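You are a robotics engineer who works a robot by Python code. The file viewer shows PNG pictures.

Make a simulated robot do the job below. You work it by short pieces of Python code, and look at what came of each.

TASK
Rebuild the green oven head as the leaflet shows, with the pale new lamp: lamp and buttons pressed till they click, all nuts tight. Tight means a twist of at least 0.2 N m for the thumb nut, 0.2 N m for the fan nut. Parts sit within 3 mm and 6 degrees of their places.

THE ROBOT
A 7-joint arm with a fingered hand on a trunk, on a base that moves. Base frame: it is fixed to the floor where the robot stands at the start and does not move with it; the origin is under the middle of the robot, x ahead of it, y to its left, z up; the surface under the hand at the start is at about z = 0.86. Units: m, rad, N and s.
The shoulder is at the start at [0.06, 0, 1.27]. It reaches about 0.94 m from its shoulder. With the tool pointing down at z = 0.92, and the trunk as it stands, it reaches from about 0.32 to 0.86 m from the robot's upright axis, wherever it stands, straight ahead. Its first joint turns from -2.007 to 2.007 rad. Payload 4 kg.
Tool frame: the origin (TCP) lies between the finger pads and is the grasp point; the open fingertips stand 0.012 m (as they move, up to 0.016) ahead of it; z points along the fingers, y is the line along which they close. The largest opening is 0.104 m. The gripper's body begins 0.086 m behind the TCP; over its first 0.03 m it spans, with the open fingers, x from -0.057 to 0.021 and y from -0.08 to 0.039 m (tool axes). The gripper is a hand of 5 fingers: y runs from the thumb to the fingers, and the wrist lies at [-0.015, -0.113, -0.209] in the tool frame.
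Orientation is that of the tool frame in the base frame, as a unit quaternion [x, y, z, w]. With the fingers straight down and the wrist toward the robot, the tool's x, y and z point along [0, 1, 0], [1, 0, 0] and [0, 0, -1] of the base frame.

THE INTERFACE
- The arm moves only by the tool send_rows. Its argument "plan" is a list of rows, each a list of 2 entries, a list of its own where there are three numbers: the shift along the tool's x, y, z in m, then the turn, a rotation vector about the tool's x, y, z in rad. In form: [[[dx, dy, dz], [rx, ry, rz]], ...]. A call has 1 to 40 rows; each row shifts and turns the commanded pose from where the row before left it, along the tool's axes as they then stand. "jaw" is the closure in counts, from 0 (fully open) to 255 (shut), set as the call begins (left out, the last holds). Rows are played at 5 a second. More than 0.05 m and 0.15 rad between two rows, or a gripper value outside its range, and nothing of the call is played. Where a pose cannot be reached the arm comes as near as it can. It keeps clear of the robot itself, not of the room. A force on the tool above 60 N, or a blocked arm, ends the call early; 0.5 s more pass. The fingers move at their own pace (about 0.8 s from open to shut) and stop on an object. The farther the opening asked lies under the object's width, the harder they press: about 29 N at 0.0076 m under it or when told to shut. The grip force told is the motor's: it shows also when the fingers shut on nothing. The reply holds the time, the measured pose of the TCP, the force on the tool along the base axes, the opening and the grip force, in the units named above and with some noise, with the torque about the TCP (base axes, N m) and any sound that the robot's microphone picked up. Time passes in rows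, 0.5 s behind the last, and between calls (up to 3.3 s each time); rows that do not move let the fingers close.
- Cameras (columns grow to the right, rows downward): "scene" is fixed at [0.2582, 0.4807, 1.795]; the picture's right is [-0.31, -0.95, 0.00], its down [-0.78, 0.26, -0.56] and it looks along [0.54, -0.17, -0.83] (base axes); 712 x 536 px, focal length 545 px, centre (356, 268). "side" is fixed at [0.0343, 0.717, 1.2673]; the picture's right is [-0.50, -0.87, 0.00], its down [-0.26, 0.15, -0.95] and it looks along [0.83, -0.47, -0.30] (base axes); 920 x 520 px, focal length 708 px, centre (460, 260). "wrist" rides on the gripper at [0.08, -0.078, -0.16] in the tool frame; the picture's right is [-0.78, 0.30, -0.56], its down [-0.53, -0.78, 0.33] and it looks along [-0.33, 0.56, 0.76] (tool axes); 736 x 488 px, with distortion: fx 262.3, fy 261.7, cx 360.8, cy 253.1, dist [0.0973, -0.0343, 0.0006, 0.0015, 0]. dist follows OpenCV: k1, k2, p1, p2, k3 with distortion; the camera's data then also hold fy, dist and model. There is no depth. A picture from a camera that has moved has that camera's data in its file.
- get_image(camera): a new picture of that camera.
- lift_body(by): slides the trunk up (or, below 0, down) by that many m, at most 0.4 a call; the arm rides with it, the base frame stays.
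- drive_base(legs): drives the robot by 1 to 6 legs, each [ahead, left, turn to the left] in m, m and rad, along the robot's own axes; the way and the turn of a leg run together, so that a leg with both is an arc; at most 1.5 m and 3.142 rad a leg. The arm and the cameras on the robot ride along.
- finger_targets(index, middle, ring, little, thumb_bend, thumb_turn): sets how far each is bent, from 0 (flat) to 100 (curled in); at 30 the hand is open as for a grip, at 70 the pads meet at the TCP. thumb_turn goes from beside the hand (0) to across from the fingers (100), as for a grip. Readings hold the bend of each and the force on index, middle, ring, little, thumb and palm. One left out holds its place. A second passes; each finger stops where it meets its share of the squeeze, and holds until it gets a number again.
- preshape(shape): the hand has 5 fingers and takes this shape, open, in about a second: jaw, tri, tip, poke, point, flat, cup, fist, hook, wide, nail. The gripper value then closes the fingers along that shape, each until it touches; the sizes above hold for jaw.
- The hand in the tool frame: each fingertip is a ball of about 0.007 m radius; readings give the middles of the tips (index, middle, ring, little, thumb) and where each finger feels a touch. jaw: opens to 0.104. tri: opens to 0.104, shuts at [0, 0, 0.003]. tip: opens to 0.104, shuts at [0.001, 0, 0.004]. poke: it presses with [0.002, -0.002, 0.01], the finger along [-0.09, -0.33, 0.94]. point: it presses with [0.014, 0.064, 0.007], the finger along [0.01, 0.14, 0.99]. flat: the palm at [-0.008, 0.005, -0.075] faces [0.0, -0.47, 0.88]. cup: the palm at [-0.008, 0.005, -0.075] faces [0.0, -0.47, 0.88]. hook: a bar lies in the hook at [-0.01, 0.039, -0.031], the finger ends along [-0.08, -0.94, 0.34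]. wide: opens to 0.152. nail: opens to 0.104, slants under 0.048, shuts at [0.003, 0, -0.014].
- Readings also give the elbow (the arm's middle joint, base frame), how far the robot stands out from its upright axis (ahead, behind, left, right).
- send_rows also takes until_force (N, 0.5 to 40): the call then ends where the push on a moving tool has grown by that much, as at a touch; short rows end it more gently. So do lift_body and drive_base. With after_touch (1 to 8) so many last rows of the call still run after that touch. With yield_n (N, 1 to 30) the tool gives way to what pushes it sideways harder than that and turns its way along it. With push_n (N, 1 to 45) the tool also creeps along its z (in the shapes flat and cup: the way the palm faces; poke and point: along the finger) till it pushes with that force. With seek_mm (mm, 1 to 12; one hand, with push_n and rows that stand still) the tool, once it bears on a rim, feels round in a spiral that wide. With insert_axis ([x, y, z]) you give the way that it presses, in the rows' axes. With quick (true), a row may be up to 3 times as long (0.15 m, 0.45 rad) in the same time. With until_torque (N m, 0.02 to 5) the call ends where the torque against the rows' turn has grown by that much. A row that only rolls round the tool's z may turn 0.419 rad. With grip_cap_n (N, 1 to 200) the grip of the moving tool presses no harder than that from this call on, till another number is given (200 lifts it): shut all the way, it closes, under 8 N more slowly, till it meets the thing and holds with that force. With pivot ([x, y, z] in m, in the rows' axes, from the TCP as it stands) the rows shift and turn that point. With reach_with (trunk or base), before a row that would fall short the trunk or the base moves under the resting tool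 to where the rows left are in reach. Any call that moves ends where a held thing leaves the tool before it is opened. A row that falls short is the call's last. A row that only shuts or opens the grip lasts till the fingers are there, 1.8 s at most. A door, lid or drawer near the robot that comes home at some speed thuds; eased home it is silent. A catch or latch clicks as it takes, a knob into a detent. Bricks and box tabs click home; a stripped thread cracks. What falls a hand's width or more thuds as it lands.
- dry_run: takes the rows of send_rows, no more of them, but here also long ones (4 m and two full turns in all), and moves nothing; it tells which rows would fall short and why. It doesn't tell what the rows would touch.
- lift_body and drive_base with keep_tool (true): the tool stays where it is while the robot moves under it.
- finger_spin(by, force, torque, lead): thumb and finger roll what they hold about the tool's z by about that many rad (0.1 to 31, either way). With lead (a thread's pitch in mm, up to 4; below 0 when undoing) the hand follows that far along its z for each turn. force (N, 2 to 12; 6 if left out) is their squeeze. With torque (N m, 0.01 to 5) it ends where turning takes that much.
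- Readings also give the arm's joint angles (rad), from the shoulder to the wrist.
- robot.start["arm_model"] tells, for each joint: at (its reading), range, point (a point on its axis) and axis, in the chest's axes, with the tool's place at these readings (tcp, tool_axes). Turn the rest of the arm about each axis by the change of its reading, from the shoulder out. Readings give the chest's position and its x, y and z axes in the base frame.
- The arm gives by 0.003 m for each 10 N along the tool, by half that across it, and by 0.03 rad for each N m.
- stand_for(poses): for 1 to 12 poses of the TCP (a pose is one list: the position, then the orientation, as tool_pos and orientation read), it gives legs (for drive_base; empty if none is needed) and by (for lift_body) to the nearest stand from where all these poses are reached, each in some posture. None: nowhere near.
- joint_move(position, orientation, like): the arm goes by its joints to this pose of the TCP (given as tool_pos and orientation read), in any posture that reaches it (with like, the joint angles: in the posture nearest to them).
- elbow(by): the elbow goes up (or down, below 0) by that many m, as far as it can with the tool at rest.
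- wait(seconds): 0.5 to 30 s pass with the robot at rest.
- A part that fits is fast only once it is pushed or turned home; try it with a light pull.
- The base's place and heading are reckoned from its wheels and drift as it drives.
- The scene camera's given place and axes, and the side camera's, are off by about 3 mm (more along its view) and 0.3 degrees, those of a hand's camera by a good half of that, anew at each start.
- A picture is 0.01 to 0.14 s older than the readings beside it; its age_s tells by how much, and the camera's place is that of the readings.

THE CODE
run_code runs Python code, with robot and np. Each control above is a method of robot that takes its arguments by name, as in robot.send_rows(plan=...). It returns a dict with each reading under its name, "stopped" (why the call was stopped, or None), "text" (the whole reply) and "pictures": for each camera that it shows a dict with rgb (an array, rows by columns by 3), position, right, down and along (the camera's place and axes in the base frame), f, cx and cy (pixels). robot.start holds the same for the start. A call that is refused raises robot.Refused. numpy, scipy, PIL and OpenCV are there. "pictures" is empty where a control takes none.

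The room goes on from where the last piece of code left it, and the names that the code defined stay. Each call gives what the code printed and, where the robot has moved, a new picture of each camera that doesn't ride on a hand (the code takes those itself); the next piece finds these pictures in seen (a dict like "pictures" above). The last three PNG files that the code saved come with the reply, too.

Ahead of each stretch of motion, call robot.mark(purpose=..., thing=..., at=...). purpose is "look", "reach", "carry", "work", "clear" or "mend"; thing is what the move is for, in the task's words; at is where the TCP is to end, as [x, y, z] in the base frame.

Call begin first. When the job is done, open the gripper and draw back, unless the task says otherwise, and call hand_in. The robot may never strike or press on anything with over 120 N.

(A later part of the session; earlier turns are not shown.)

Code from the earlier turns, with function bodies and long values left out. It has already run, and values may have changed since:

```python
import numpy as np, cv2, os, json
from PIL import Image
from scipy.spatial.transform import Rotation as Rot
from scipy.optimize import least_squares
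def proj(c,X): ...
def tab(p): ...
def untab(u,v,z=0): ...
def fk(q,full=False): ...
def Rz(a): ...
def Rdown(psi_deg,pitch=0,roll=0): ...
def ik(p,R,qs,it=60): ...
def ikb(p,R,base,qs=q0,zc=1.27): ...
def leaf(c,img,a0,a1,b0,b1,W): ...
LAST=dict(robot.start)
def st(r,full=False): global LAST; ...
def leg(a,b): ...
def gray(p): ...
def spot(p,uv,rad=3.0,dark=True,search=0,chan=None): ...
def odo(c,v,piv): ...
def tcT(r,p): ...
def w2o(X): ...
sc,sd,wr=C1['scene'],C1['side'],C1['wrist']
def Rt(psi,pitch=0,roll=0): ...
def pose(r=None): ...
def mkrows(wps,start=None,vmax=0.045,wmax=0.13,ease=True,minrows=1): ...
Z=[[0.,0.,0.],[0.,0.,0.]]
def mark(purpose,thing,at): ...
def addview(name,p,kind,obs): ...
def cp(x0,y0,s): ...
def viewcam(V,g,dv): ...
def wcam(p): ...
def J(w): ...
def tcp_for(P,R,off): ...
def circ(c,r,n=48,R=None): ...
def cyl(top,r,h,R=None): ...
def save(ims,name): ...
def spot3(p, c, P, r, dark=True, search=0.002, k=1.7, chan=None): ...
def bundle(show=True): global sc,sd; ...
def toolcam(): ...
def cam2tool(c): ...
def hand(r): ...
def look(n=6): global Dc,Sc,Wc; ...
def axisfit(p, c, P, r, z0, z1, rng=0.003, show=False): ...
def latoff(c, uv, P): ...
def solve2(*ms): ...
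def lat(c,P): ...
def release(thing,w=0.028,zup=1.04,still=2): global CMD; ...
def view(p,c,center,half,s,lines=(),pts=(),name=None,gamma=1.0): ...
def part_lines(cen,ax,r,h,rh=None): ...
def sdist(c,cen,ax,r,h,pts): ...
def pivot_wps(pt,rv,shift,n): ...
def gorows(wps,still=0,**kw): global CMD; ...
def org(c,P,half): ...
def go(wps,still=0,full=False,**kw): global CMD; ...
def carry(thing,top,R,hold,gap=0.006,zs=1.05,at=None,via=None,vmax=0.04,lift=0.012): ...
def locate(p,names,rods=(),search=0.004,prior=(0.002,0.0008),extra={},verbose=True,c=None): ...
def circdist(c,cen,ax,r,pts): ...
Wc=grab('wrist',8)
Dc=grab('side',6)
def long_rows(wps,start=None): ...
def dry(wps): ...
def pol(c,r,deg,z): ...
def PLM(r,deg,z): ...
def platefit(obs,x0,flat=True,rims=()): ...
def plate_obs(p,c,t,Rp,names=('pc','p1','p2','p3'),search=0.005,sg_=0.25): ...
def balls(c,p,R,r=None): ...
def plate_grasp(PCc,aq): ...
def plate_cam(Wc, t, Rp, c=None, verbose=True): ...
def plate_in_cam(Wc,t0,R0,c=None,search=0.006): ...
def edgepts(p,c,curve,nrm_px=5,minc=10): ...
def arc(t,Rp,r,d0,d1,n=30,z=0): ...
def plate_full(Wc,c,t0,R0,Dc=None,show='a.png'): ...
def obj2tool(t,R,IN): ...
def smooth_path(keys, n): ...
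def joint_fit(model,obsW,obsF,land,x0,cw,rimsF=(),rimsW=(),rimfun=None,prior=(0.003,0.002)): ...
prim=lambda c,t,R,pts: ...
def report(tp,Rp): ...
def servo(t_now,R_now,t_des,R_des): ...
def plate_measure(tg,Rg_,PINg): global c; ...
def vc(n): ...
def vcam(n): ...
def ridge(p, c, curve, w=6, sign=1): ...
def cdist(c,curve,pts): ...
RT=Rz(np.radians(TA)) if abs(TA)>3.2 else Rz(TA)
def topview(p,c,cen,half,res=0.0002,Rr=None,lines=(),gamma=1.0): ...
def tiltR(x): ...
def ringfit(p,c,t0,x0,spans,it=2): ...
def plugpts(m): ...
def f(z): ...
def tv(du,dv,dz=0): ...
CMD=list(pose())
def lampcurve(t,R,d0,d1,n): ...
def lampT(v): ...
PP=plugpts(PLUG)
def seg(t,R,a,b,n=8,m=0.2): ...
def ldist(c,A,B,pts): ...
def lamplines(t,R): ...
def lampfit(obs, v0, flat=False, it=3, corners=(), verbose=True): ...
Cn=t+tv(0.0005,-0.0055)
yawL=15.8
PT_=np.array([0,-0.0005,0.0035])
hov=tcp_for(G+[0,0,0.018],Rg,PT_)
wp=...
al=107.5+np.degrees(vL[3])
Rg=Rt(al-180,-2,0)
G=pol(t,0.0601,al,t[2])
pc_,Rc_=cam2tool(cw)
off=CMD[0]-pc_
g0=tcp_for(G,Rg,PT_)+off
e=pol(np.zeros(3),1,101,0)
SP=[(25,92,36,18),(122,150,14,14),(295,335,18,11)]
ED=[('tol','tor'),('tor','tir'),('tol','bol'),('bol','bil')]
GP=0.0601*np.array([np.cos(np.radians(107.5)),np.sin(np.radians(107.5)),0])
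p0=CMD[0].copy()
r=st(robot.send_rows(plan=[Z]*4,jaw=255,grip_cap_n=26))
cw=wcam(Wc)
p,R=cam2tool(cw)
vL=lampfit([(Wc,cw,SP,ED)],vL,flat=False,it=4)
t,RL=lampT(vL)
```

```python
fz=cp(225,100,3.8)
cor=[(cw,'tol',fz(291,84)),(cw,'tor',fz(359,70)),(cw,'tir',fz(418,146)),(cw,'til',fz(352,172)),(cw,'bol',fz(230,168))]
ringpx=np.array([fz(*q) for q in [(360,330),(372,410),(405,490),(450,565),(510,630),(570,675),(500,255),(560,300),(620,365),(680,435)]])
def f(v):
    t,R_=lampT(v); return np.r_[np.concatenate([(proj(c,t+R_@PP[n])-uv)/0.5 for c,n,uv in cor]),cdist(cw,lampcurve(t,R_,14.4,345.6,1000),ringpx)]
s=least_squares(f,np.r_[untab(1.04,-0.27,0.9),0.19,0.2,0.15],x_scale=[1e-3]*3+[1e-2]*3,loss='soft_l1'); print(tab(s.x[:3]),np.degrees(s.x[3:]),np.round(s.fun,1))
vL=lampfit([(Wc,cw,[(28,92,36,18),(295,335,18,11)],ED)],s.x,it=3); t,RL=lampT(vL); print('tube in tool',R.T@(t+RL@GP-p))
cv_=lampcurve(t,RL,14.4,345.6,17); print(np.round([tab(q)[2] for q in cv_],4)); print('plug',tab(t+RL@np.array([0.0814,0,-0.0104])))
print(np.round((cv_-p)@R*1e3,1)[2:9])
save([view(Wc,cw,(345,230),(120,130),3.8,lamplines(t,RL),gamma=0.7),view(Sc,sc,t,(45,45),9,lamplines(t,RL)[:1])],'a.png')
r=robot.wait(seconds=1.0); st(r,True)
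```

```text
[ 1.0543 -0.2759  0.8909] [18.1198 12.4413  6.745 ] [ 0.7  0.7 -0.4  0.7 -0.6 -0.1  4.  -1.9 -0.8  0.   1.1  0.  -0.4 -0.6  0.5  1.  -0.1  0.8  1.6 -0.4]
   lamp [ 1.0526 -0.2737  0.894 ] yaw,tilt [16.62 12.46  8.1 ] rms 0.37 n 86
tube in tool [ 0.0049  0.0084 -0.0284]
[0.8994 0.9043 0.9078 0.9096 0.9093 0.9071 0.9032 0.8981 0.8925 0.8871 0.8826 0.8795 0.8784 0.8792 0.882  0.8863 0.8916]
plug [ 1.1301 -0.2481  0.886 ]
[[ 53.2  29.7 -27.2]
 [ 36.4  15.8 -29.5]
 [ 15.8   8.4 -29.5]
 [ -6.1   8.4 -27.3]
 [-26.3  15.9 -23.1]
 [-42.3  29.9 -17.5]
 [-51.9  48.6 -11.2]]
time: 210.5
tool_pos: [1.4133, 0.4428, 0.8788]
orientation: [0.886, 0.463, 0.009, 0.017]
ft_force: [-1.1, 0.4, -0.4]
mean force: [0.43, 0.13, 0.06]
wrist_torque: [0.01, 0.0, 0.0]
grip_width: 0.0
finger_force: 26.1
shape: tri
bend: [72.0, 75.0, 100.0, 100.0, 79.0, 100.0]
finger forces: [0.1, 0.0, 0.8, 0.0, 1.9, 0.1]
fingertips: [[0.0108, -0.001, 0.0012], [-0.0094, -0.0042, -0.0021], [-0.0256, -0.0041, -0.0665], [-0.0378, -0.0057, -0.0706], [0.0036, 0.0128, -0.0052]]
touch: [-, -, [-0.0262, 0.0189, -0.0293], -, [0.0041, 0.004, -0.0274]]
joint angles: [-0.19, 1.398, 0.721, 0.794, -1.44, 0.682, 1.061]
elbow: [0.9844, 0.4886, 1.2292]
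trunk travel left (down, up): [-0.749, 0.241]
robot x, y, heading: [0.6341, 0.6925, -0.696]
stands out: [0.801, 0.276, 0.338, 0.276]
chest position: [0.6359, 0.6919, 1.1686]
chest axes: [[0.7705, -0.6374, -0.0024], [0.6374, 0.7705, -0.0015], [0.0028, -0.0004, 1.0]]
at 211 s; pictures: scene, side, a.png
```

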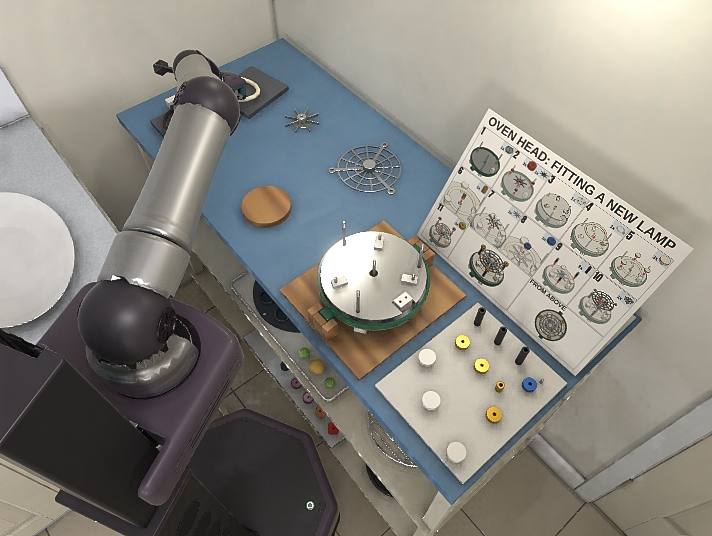

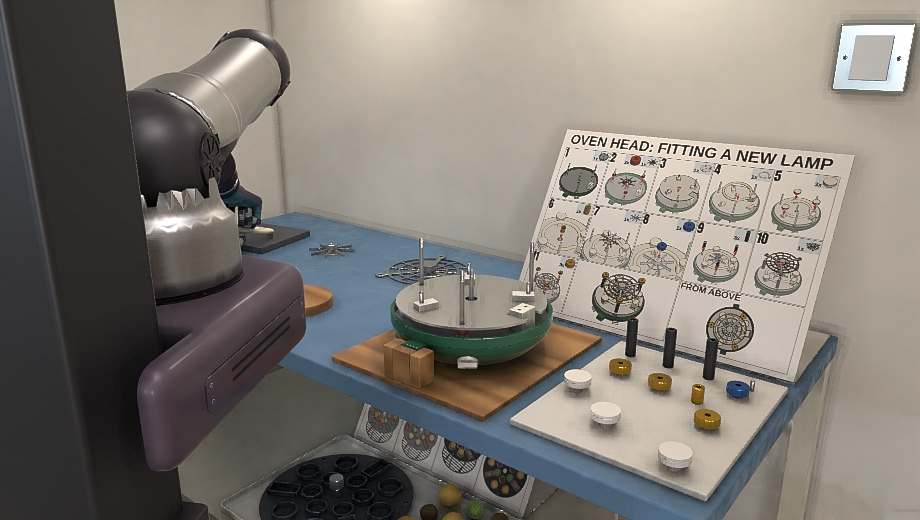

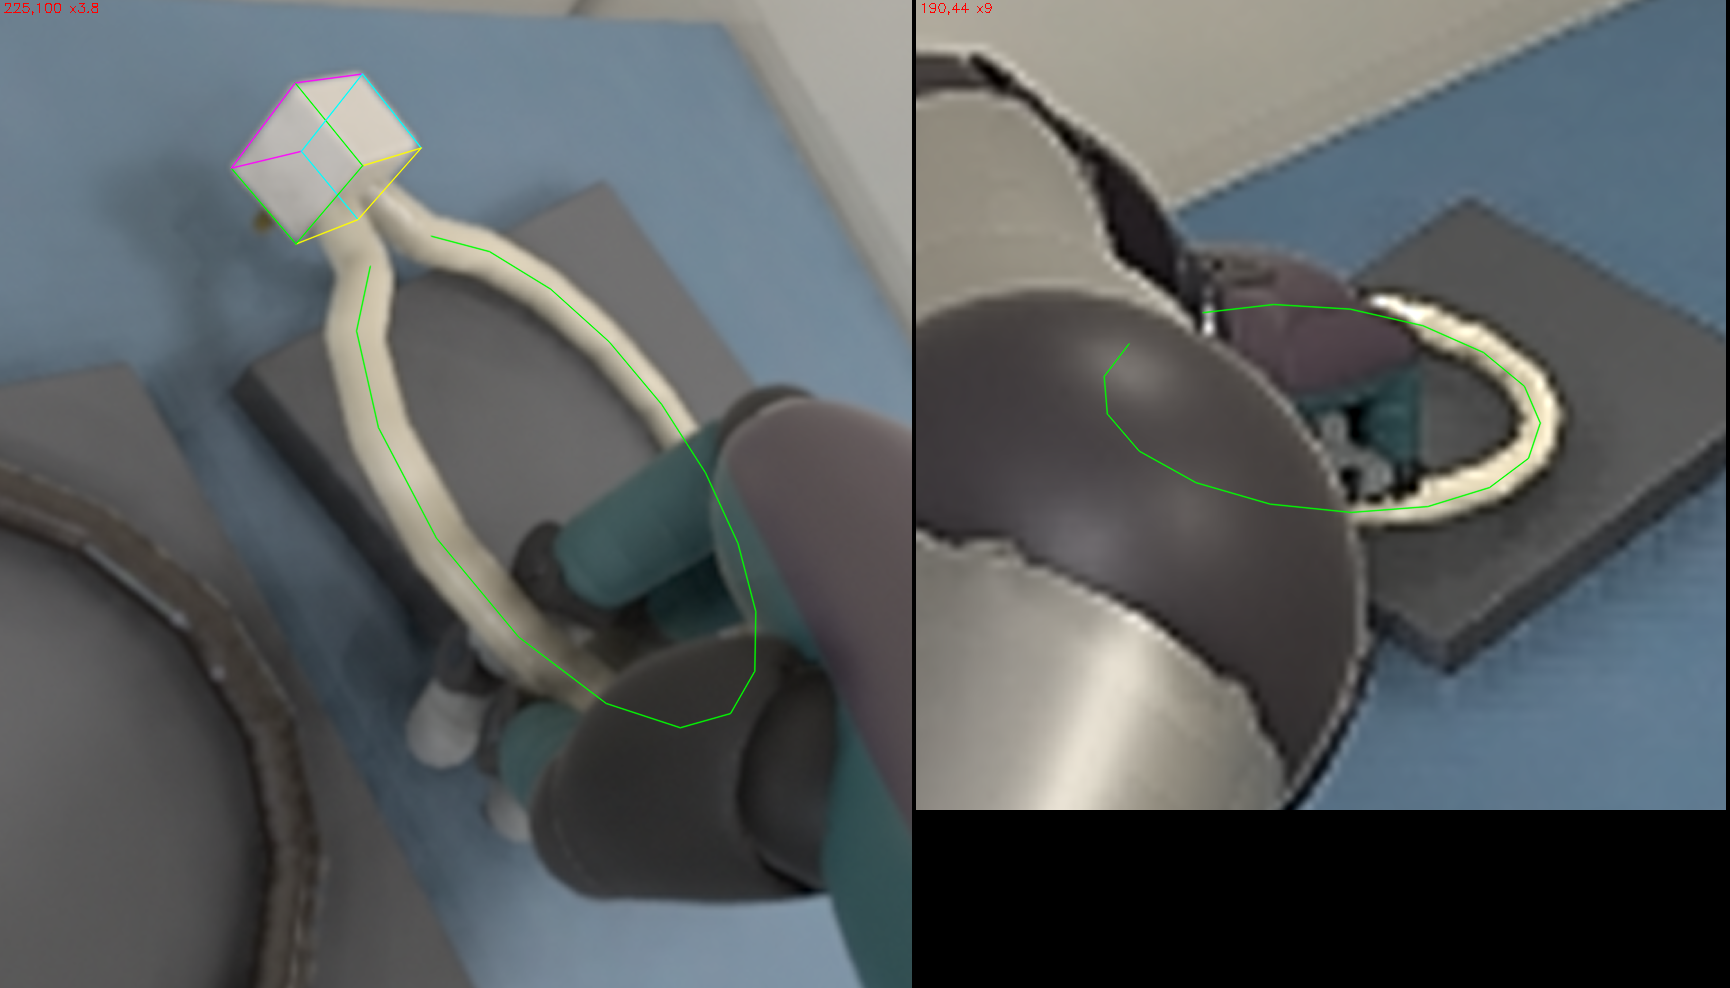

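```python
zs=np.linspace(-0.03,-0.01,201); e_=[np.linalg.norm(proj(cw,t+RL@np.array([0.0814,0.007,z]))-fz(259,225)) for z in zs]; print('pin tip z',zs[np.argmin(e_)],min(e_))
PINZ=-0.0215
pcg,Rcg=cam2tool(cw); IN_=(Rcg.T@(t-pcg),Rcg.T@RL); CG=Rcg.T@(t+RL@GP-pcg)
Q2=lampcurve(np.zeros(3),np.eye(3),135,136,2)[0]; axl=(GP-Q2)/np.linalg.norm(GP-Q2); axt=IN_[1]@axl
ring_=lampcurve(np.zeros(3),np.eye(3),14.4,345.6,100)
from scipy.optimize import brentq
def trailer(pc,Rh,zs):
    def P(a):
        Rl=Rh@Rot.from_rotvec(axt*a).as_matrix()@IN_[1]; return pc-Rl@GP,Rl
    g=lambda a:(ring_@P(a)[1].T+P(a)[0])[:,2].min()-0.005-zs
    a=brentq(g,-0.45,0.9) if g(-0.45)*g(0.9)<0 else brentq(g,-0.9,0.45); tl,Rl=P(a)
    pins=[(tl+Rl@np.array([0.0814,s_,PINZ]))[2] for s_ in(-0.007,0.007)]; W_=ring_@Rl.T+tl
    return np.degrees(a),min(pins),np.degrees(np.arccos(Rl[2,2])),14.4+331.2*np.argmin(W_[:,2])/99,tab(tl)
pc0=pcg+Rcg@CG; print(tab(pc0),trailer(pc0,Rcg,0.8735))
for dz,ro,pi in [(0.015,0,-2),(0.015,12,-2),(0.02,15,0),(0.02,20,4),(0.015,20,4),(0.025,15,8)]:
    Rh=Rt(-57,pi,ro)
    tips=[(pc0+[0,0,dz]+Rh@(np.array(q)-CG))[2]-0.008 for q in LAST['fingertips'][:2]]
    print(dz,ro,pi,'tips',np.round(min(tips),4),[np.round(trailer(pc0+[0,0,dz],Rh,z)[:4],3).tolist() for z in(0.8745,0.8585)])
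```

```text
pin tip z -0.018000000000000002 0.6810857379064621
[ 1.0192 -0.2258  0.9082] (np.float64(-0.04339587871549112), np.float64(0.87357677708453), np.float64(14.829450689401893), np.float64(261.96363636363634), array([ 1.0526, -0.2737,  0.8941]))
0.015 0 -2 tips 0.8853 [[7.54, 0.876, 21.486, 282.036], [16.282, 0.863, 29.655, 282.036]]
0.015 12 -2 tips 0.8861 [[4.989, 0.898, 24.709, 241.891], [15.545, 0.882, 31.708, 261.964]]
0.02 15 0 tips 0.8911 [[5.033, 0.905, 28.204, 241.891], [16.306, 0.888, 35.308, 261.964]]
0.02 20 4 tips 0.8916 [[-1.881, 0.917, 31.624, 221.818], [10.612, 0.899, 37.556, 241.891]]
0.015 20 4 tips 0.8866 [[-6.61, 0.919, 30.308, 221.818], [6.675, 0.9, 35.364, 241.891]]
0.025 15 8 tips 0.8982 [[-0.955, 0.908, 30.942, 241.891], [10.564, 0.892, 38.38, 261.964]]
at 211 s; pictures: none, as the robot has not moved
```

```python
PINZ=-0.019
cg0=CMD[0]+CMD[1]@CG; print(tab(cg0))
def cagewp(c_,Rh,sp): return (c_-Rh@CG,Rh,sp)
R1=Rt(-57,3,15)
wp=[cagewp(cg0+tv(0,0,0.008),Rt(-57,-1,3),0.004),cagewp(cg0+tv(-0.003,0.001,0.02),R1,0.006),cagewp(cg0+tv(-0.03,0.008,0.021),R1,0.008)]
fin=[cagewp(untab(0.925,-0.195,0.93),R1,0.01),cagewp(untab(0.85,-0.15,0.93),Rt(-80,6,15),0.012),cagewp(untab(0.845,-0.145,0.90),Rt(-80,0,0),0.012)]
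t_=robot.dry_run(plan=long_rows(wp+fin))['text']; print(t_[:200])
if t_.startswith('every row'):
    mark('carry','pale new lamp',fin[-1][0])
    r=go(wp,wmax=0.06); hand(r)
    look(6); cw=wcam(Wc); p,R=cam2tool(cw)
    Image.fromarray(view(Wc,cw,(345,230),(150,130),3.8,gamma=0.7)).save('a.png')
    save([view(Dc,sd,t+[0,0,0.02],(55,45),8),view(Sc,sc,t,(55,45),8)],'b.png')
```

```text
[ 1.0204 -0.2252  0.9081]
every row is in reach
fingertips at the last pose, as now bent (base frame): [[1.229, 0.464, 0.87], [1.21, 0.457, 0.873], [1.197, 0.448, 0.937], [1.186, 0.443, 0.942], [1.23, 0.448, 0.876]]
t=213.3 tab [ 0.9863 -0.207   0.9014] F [-0.5, -0.1, -0.7] T [0.01, 0.01, 0.01] w 0.0 26.0 stop: None
   rows 11 err mm [-1.1  0.1  0.5] rot [-0.003  0.     0.001] q [0.019, 1.347, 0.871, 0.995, -1.323, 0.565, 1.023] []
   tips [[6.5, -1.1, 1.7], [-9.8, -6.9, -2.3], [-0.1, 14.9, -6.4]] ff [0.0, 0.0, 0.3, 0.1, 1.7, 0.0] touch [None, None, None, None, [-0.0001, 0.0051, -0.0307]] []
at 213 s; pictures: scene, side, a.png, b.png
```

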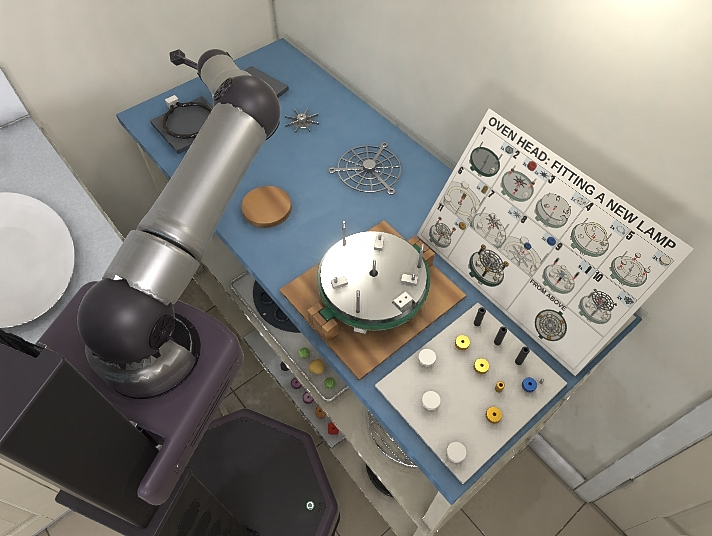

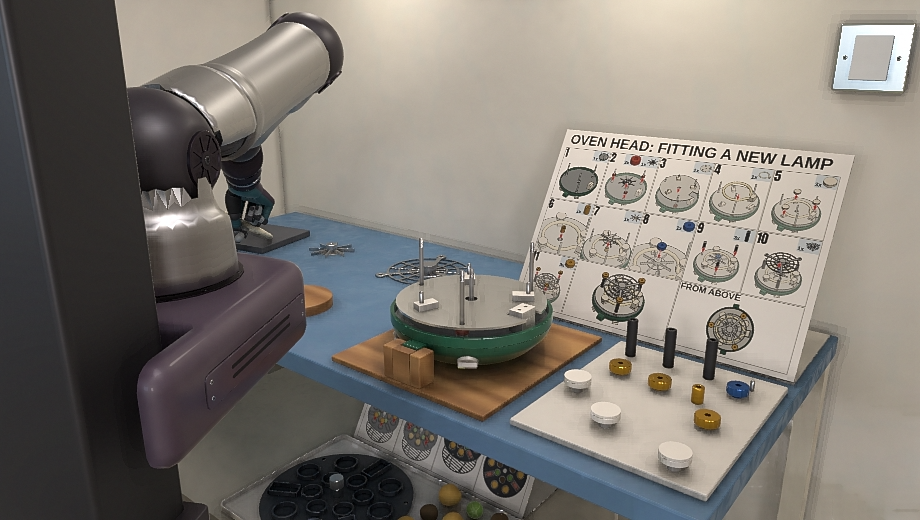

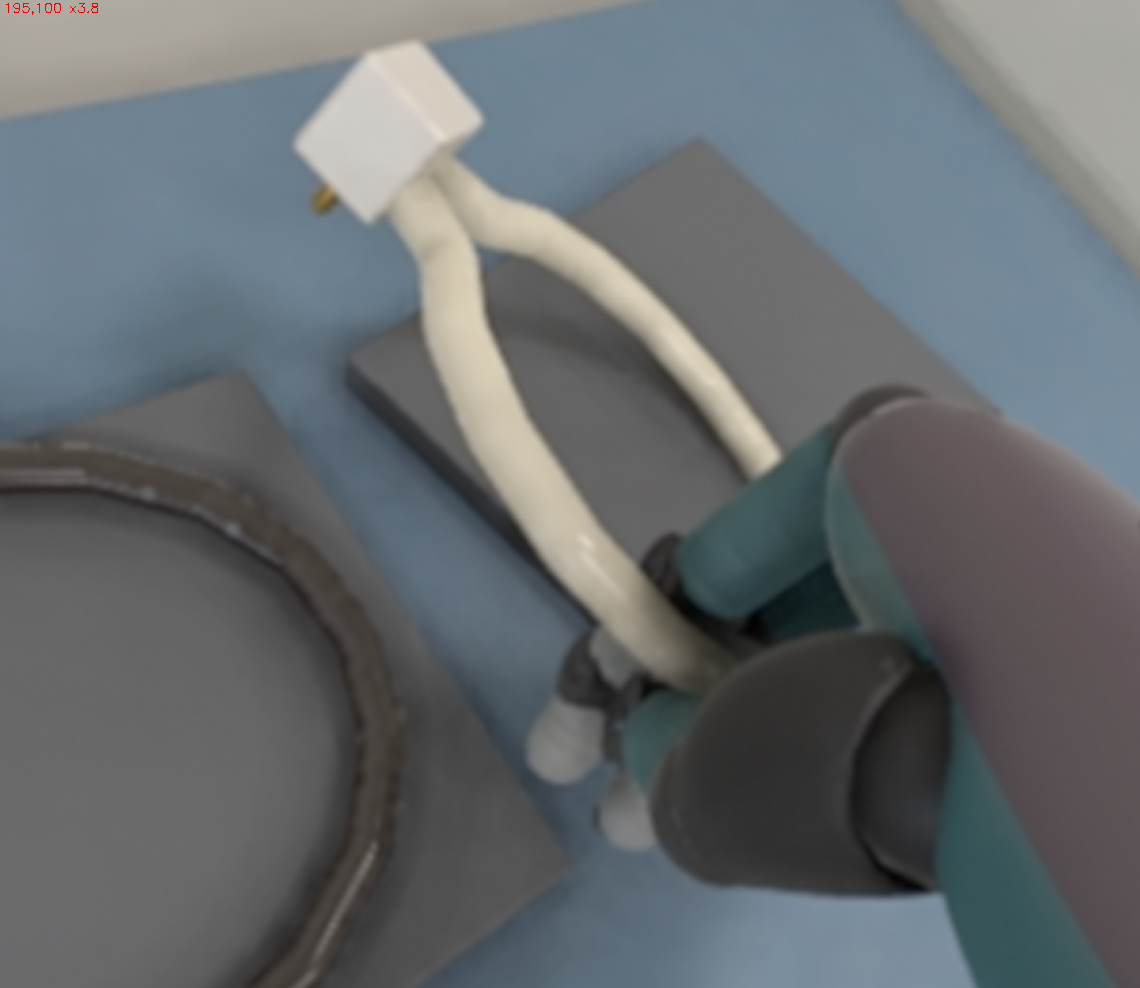

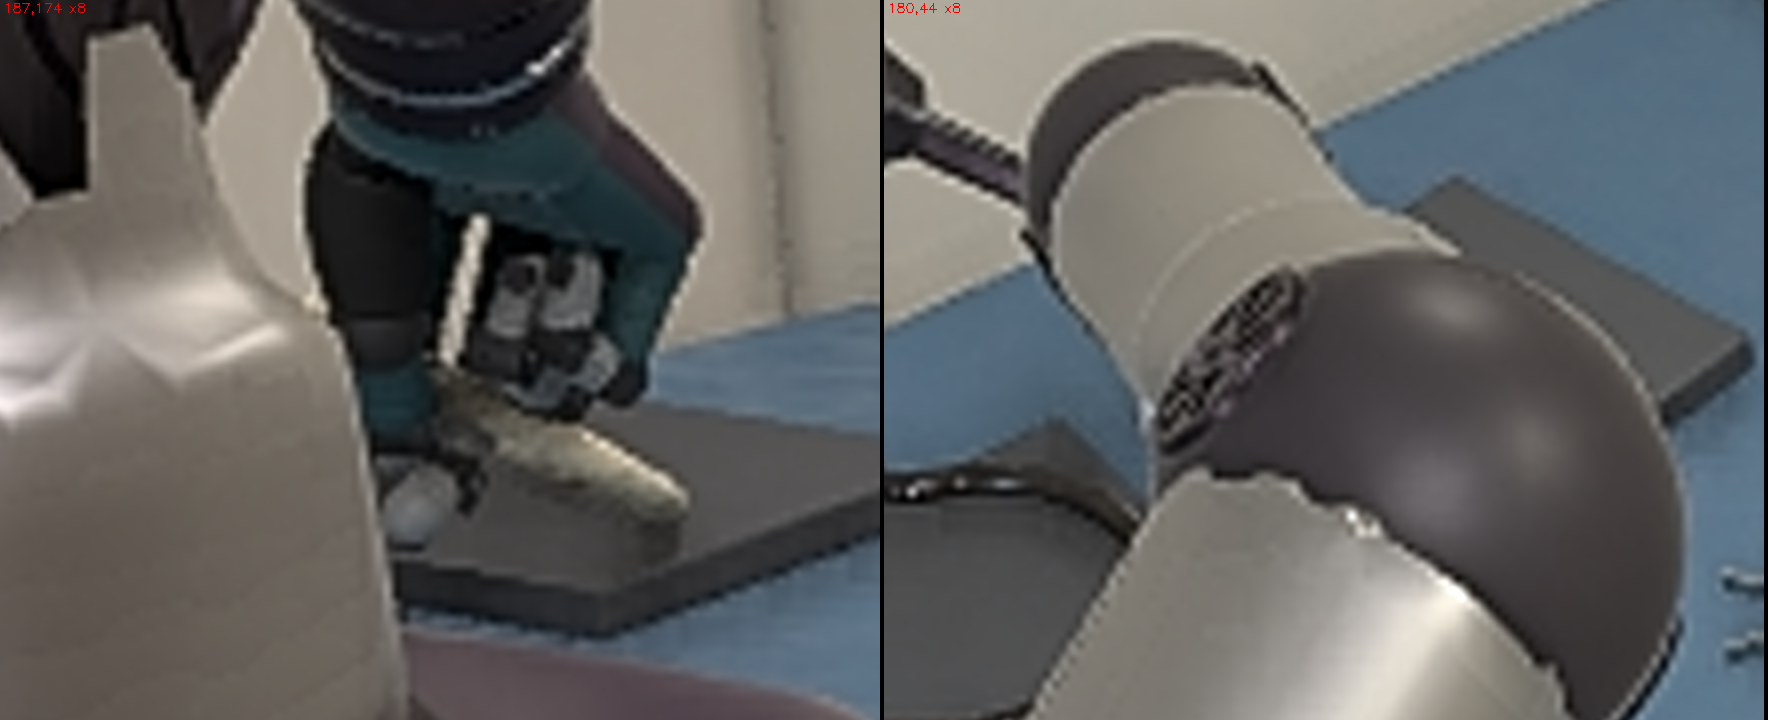

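```python
def lampin(p,R,IN): 
    tl=p+R@IN[0]; Rl=R@IN[1]; M=Rl@RT.T; z=M[:,2]; ax=np.cross([0,0,1.],z); a=np.arcsin(np.linalg.norm(ax)); rv=ax/(np.linalg.norm(ax)+1e-12)*a
    Y=Rot.from_rotvec(rv).as_matrix().T@M; return np.r_[tl,np.arctan2(Y[1,0],Y[0,0]),rv[:2]]
fz=cp(195,100,3.8)
cor=[(cw,n,fz(*q)) for n,q in dict(tol=(372,52),tor=(418,40),tir=(485,121),til=(442,146),bol=(293,145),bil=(371,224)).items()]
ED2=[('tor','tir'),('tol','bol'),('bol','bil')]
vL=lampfit([(Wc,cw,[(32,92,36,16),(295,330,18,10)],ED2)],lampin(p,R,IN_),it=4,corners=cor); t,RL=lampT(vL); print('tube in tool',R.T@(t+RL@GP-p))
cv_=lampcurve(t,RL,14.4,345.6,17); print(np.round([tab(q)[2] for q in cv_],4),tab(cv_[np.argmin(cv_[:,2])])); print('pins',[tab(t+RL@np.array([0.0814,s_,PINZ])) for s_ in(-0.007,0.007)])
IN2=(R.T@(t-p),R.T@RL); print('turn in hand',np.degrees(Rot.from_matrix(IN2[1]@IN_[1].T).as_rotvec()))
e_=[np.linalg.norm(proj(cw,t+RL@np.array([0.0814,0.007,z]))-fz(319,208)) for z in zs]; print('pin tip z',zs[np.argmin(e_)],min(e_))
save([view(Wc,cw,(345,230),(120,130),3.8,lamplines(t,RL),gamma=0.7),view(Wc,cw,fz(345,180),(20,20),20,[t+np.array([[0.0814,0.007,-0.0104],[0.0814,0.007,-0.019]])@RL.T],gamma=0.7)],'a.png')
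```

```text
lamp [ 1.033  -0.2561  0.9107] yaw,tilt [26.14 34.57  6.74] rms 0.65 n 90
tube in tool [ 0.0039  0.0106 -0.0298]
[0.9383 0.9443 0.9459 0.943  0.936  0.9256 0.9134 0.9008 0.8895 0.8809 0.8762 0.8759 0.8802 0.8884 0.8994 0.912  0.9243] [ 1.0333 -0.3063  0.8759]
pins [array([ 1.1098, -0.2236,  0.9203]), array([ 1.1032, -0.213 ,  0.9267])]
turn in hand [ 5.1526  6.8976 -6.7077]
pin tip z -0.0184 0.8058442867590145
at 213 s; pictures: a.png
```

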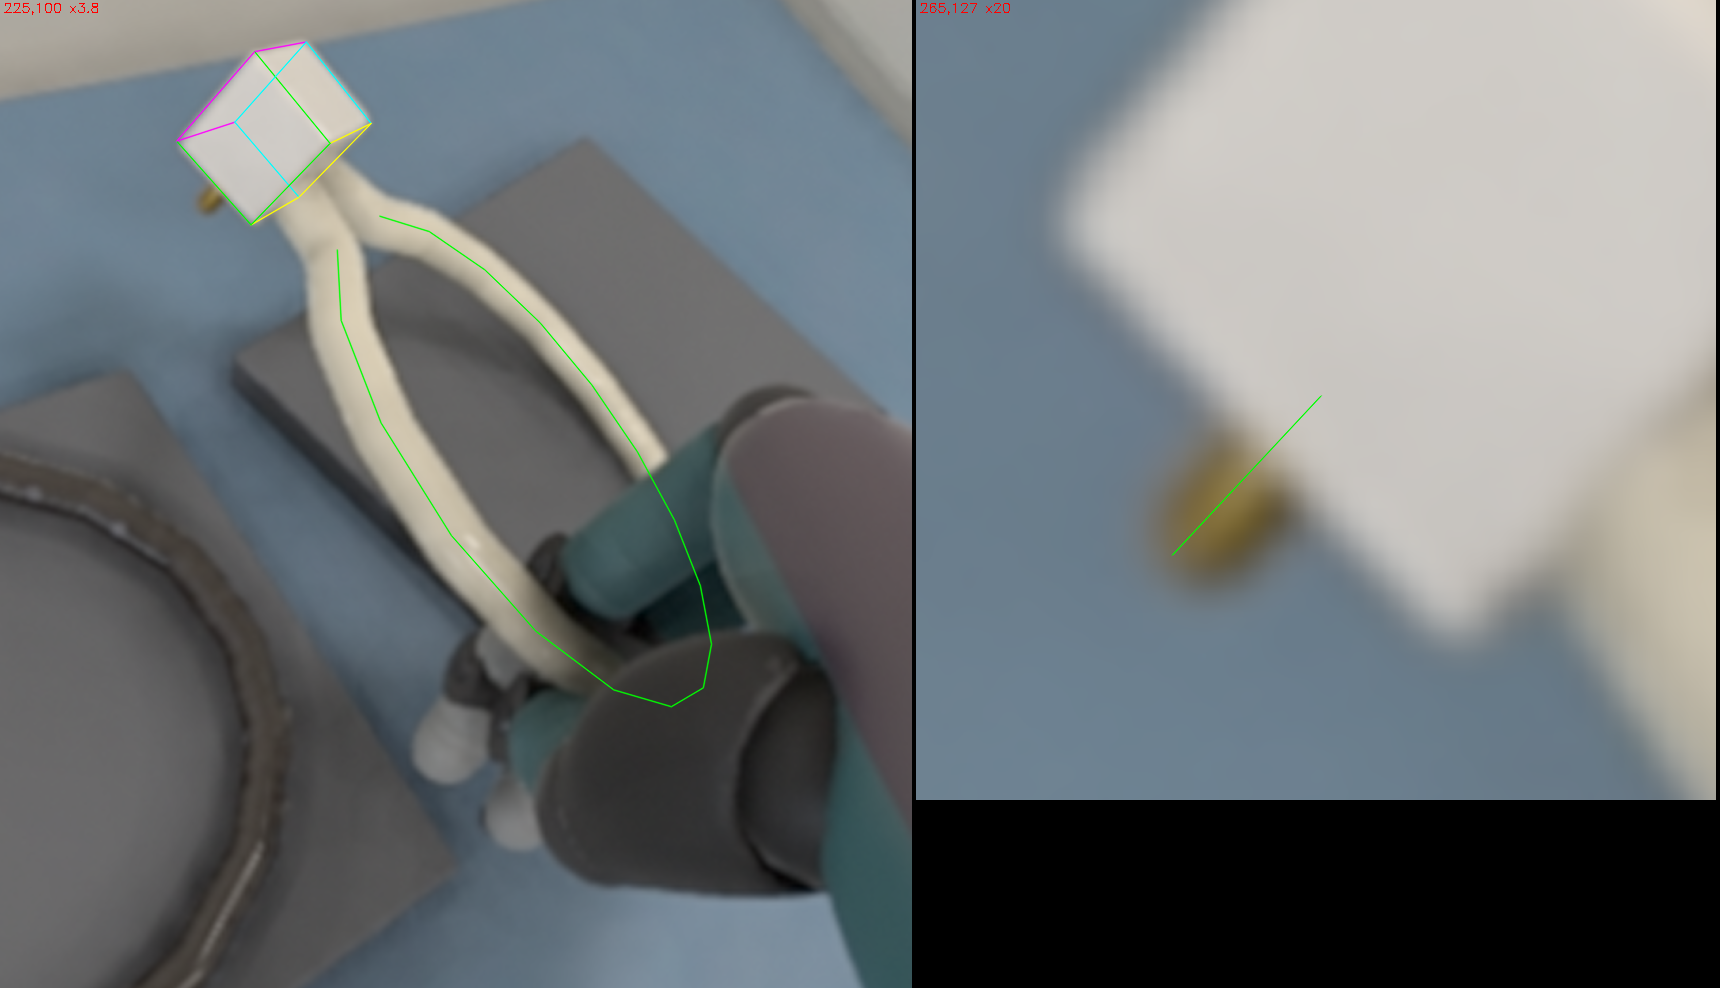

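```python
wp=[cagewp(untab(0.95,-0.205,0.927),R1,0.010),cagewp(untab(0.905,-0.187,0.917),Rt(-60,4,14),0.010),cagewp(untab(0.835,-0.155,0.914),Rt(-76,4,12),0.012)]
r=go(wp,wmax=0.06); hand(r)
look(6); cw=wcam(Wc); p,R=cam2tool(cw)
Image.fromarray(view(Wc,cw,(345,230),(150,130),3.8,gamma=0.7)).save('a.png')
save([view(Dc,sd,p+[0,0,0.0],(75,55),6),view(Sc,sc,p,(65,55),6)],'b.png')
```

```text
t=217.0 tab [ 0.834  -0.1441  0.8865] F [0.2, 0.4, -0.8] T [-0.02, 0.03, -0.01] w 0.0 25.8 stop: None
   rows 17 err mm [0.2 0.7 0.6] rot [-0.002 -0.002  0.001] q [0.094, 0.99, 0.59, 1.691, -1.834, 0.531, 2.115] []
   tips [[6.5, -1.1, 1.7], [-9.8, -6.9, -2.3], [-0.1, 14.9, -6.4]] ff [0.1, 0.0, 0.2, 0.1, 1.4, 0.0] touch [None, None, None, None, [-0.0005, 0.0048, -0.0299]] []
at 217 s; pictures: scene, side, a.png, b.png
```

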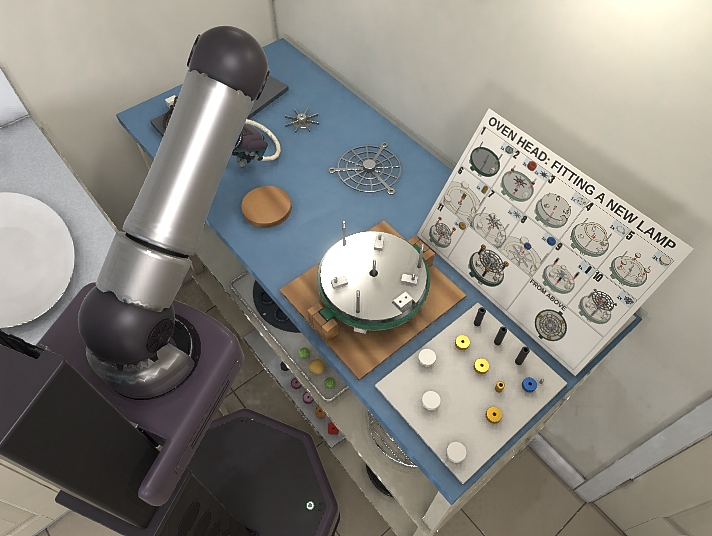

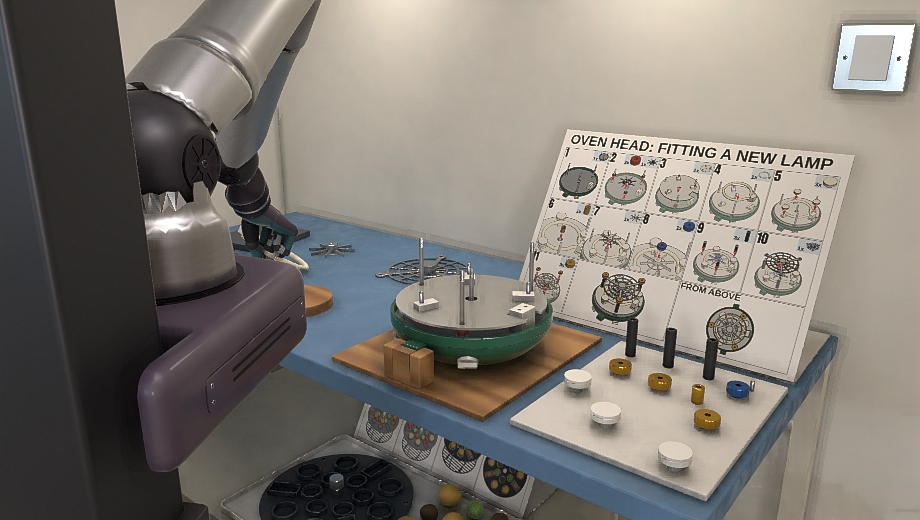

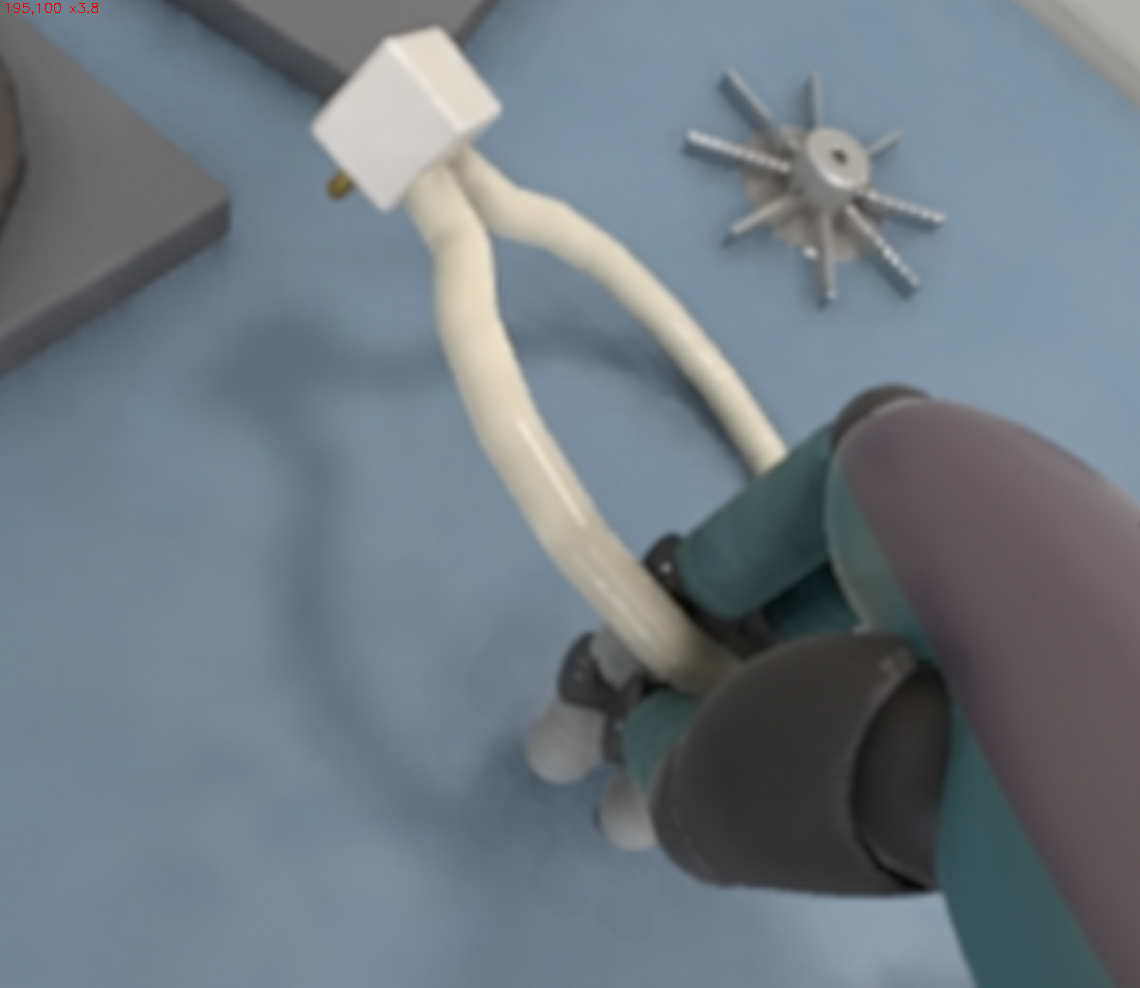

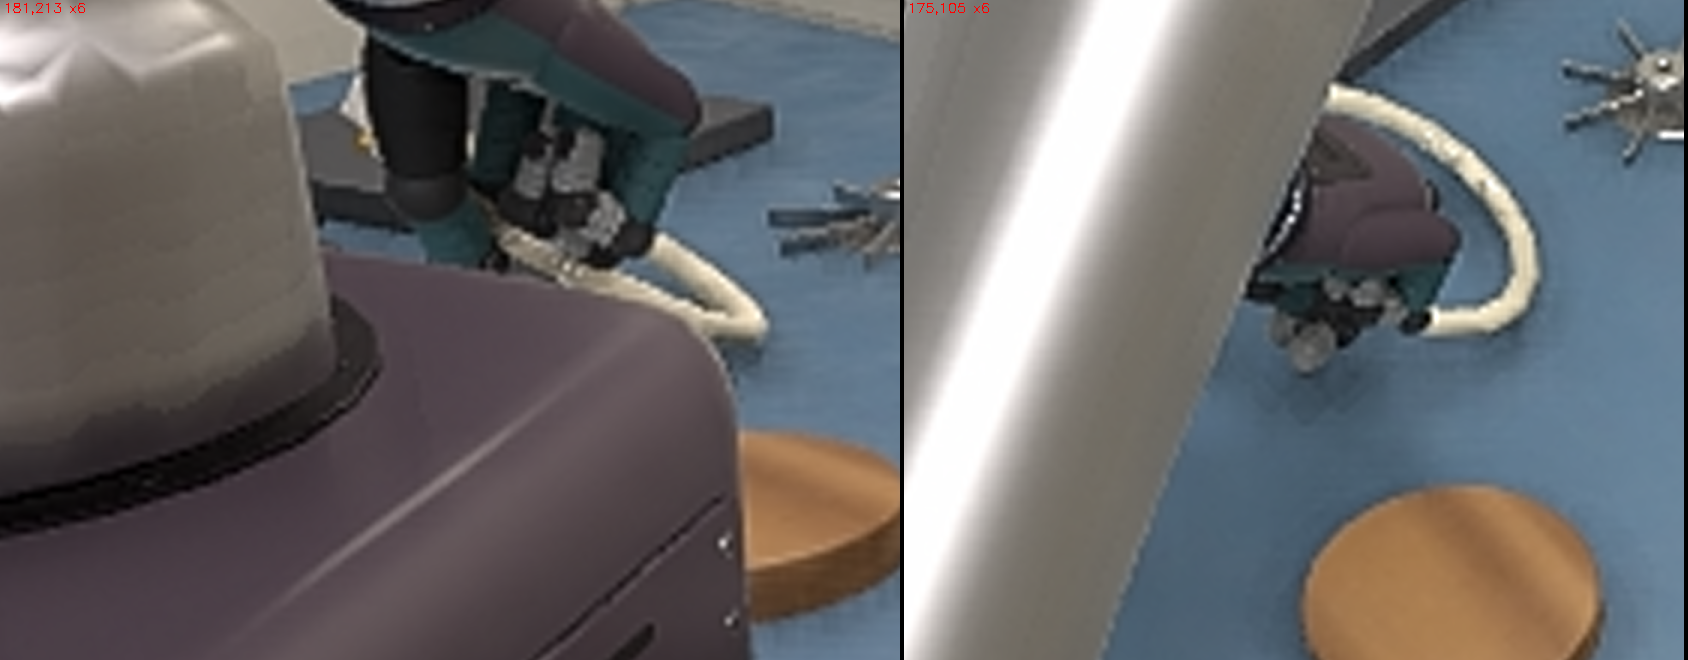

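```python
cor=[(cw,n,fz(*q)) for n,q in dict(tol=(390,38),tor=(440,26),tir=(503,108),til=(460,135),bol=(310,129),bil=(387,213)).items()]
vL=lampfit([(Wc,cw,[(32,92,36,16),(295,330,18,10)],ED2)],lampin(p,R,IN2),it=4,corners=cor); t,RL=lampT(vL); print('tube in tool',R.T@(t+RL@GP-p))
cv_=lampcurve(t,RL,14.4,345.6,17); print(np.round([tab(q)[2] for q in cv_],4),tab(cv_[np.argmin(cv_[:,2])])); print('pins',[tab(t+RL@np.array([0.0814,s_,PINZ])) for s_ in(-0.007,0.007)])
W25=Wc; cw25=cw
IN_=(R.T@(t-p),R.T@RL); CG=R.T@(t+RL@GP-p); axt=IN_[1]@axl; pc0=p+R@CG
for dz,ro,pi in [(0,12,4),(-0.012,0,0),(-0.012,-6,0),(-0.012,-10,0),(-0.012,-14,0),(-0.012,-18,0)]:
    Rh=Rt(-76,pi,ro)
    tips=[(pc0+[0,0,dz]+Rh@(np.array(q)-CG))[2]-0.008 for q in LAST['fingertips'][:2]]
    try: print(dz,ro,pi,'tips',np.round(tips,4),trailer(pc0+[0,0,dz],Rh,cv_[:,2].min()-0.005))
    except Exception as e: print(e)
```

```text
lamp [ 0.8607 -0.2074  0.896 ] yaw,tilt [ 5.75 33.57 -4.37] rms 0.69 n 90
tube in tool [ 0.0032  0.0101 -0.0306]
[0.9219 0.928  0.93   0.9276 0.9211 0.9114 0.8997 0.8875 0.8764 0.8678 0.8629 0.8622 0.8659 0.8735 0.884  0.896  0.908 ] [ 0.8427 -0.255   0.8622]
pins [array([ 0.9442, -0.203 ,  0.9031]), array([ 0.9418, -0.1908,  0.9095])]
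0 12 4 tips [0.8782 0.8791] (np.float64(-0.2175195779618162), np.float64(0.9031976378400927), np.float64(33.88632634950012), np.float64(241.89090909090908), array([ 0.8607, -0.2074,  0.896 ]))
-0.012 0 0 tips [0.864 0.868] (np.float64(-0.8447122000383599), np.float64(0.8774503516824304), np.float64(23.045479580681086), np.float64(241.89090909090908), array([ 0.8573, -0.2098,  0.8859]))
-0.012 -6 0 tips [0.8638 0.8695] (np.float64(-0.04435234437462642), np.float64(0.8666874277279887), np.float64(21.211493315179965), np.float64(261.96363636363634), array([ 0.8554, -0.21  ,  0.8842]))
-0.012 -10 0 tips [0.8639 0.8707] (np.float64(0.1520362267624057), np.float64(0.8602770839433598), np.float64(20.634790648494995), np.float64(282.0363636363636), array([ 0.854 , -0.2103,  0.8835]))
-0.012 -14 0 tips [0.8642 0.872 ] (np.float64(-0.10292528496219745), np.float64(0.8548122539379229), np.float64(20.37868419931277), np.float64(285.3818181818182), array([ 0.8526, -0.2107,  0.8834]))
-0.012 -18 0 tips [0.8646 0.8734] (np.float64(-0.6042573199665933), np.float64(0.8499806862364389), np.float64(20.59292273005555), np.float64(302.10909090909087), array([ 0.8513, -0.2112,  0.8835]))
at 217 s; pictures: none, as the robot has not moved
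```

```python
cg0=CMD[0]+CMD[1]@CG
wp=[cagewp(cg0+[0,0,-0.006],Rt(-76,2,0),0.005),cagewp(cg0+[0,0,-0.012],Rt(-76,0,-10),0.003)]
r=go(wp,wmax=0.07,until_force=4); hand(r)
mark('clear','pale new lamp',CMD[0]+[0,0,0.05])
r=st(robot.send_rows(plan=[Z]*2,jaw=J(0.004))); hand(r)
look(3); Wa=Wc
r=st(robot.send_rows(plan=[Z]*2,jaw=J(0.022))); hand(r)
look(6); cw=wcam(Wc); p,R=cam2tool(cw)
save([view(Wa,cw,(345,250),(120,130),3.5,gamma=0.7),view(Wc,cw,(345,250),(120,130),3.5,gamma=0.7)],'a.png')
```

```text
t=219.0 tab [ 0.8231 -0.1477  0.8742] F [0.1, 0.4, -0.8] T [-0.05, -0.02, 0.02] w 0.0 18.1 stop: None
   rows 7 err mm [-0.4  1.9  0.1] rot [-0.003  0.001 -0.003] q [-0.117, 1.038, 0.51, 1.564, -1.621, 0.866, 1.819] []
   tips [[6.5, -1.1, 1.7], [-9.8, -6.9, -2.3], [-0.1, 14.9, -6.4]] ff [0.0, 0.0, 0.2, 0.0, 1.3, 0.0] touch [None, None, None, None, [0.0006, 0.0051, -0.03]] []
t=220.6 tab [ 0.8219 -0.1488  0.8751] F [-0.1, -0.7, -0.8] T [0.0, -0.02, 0.0] w 0.0016 0.1 stop: None
   tips [[7.4, 0.0, 0.9], [-10.3, -6.0, -5.2], [-0.2, 13.9, -6.2]] ff [0.0, 0.1, 0.2, 0.0, 0.4, 0.0] touch [None, None, None, None, [-0.0006, 0.005, -0.0286]] []
t=226.0 tab [ 0.8219 -0.1488  0.8751] F [0.5, -0.2, -0.5] T [-0.01, 0.0, -0.01] w 0.0104 0.1 stop: None
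   tips [[6.9, 1.2, -1.1], [-10.2, -4.1, -6.6], [0.0, 11.3, -8.8]] ff [0.0, 0.0, 0.0, 0.1, 0.2, 0.0] touch None []
at 233 s; pictures: scene, side, a.png
```

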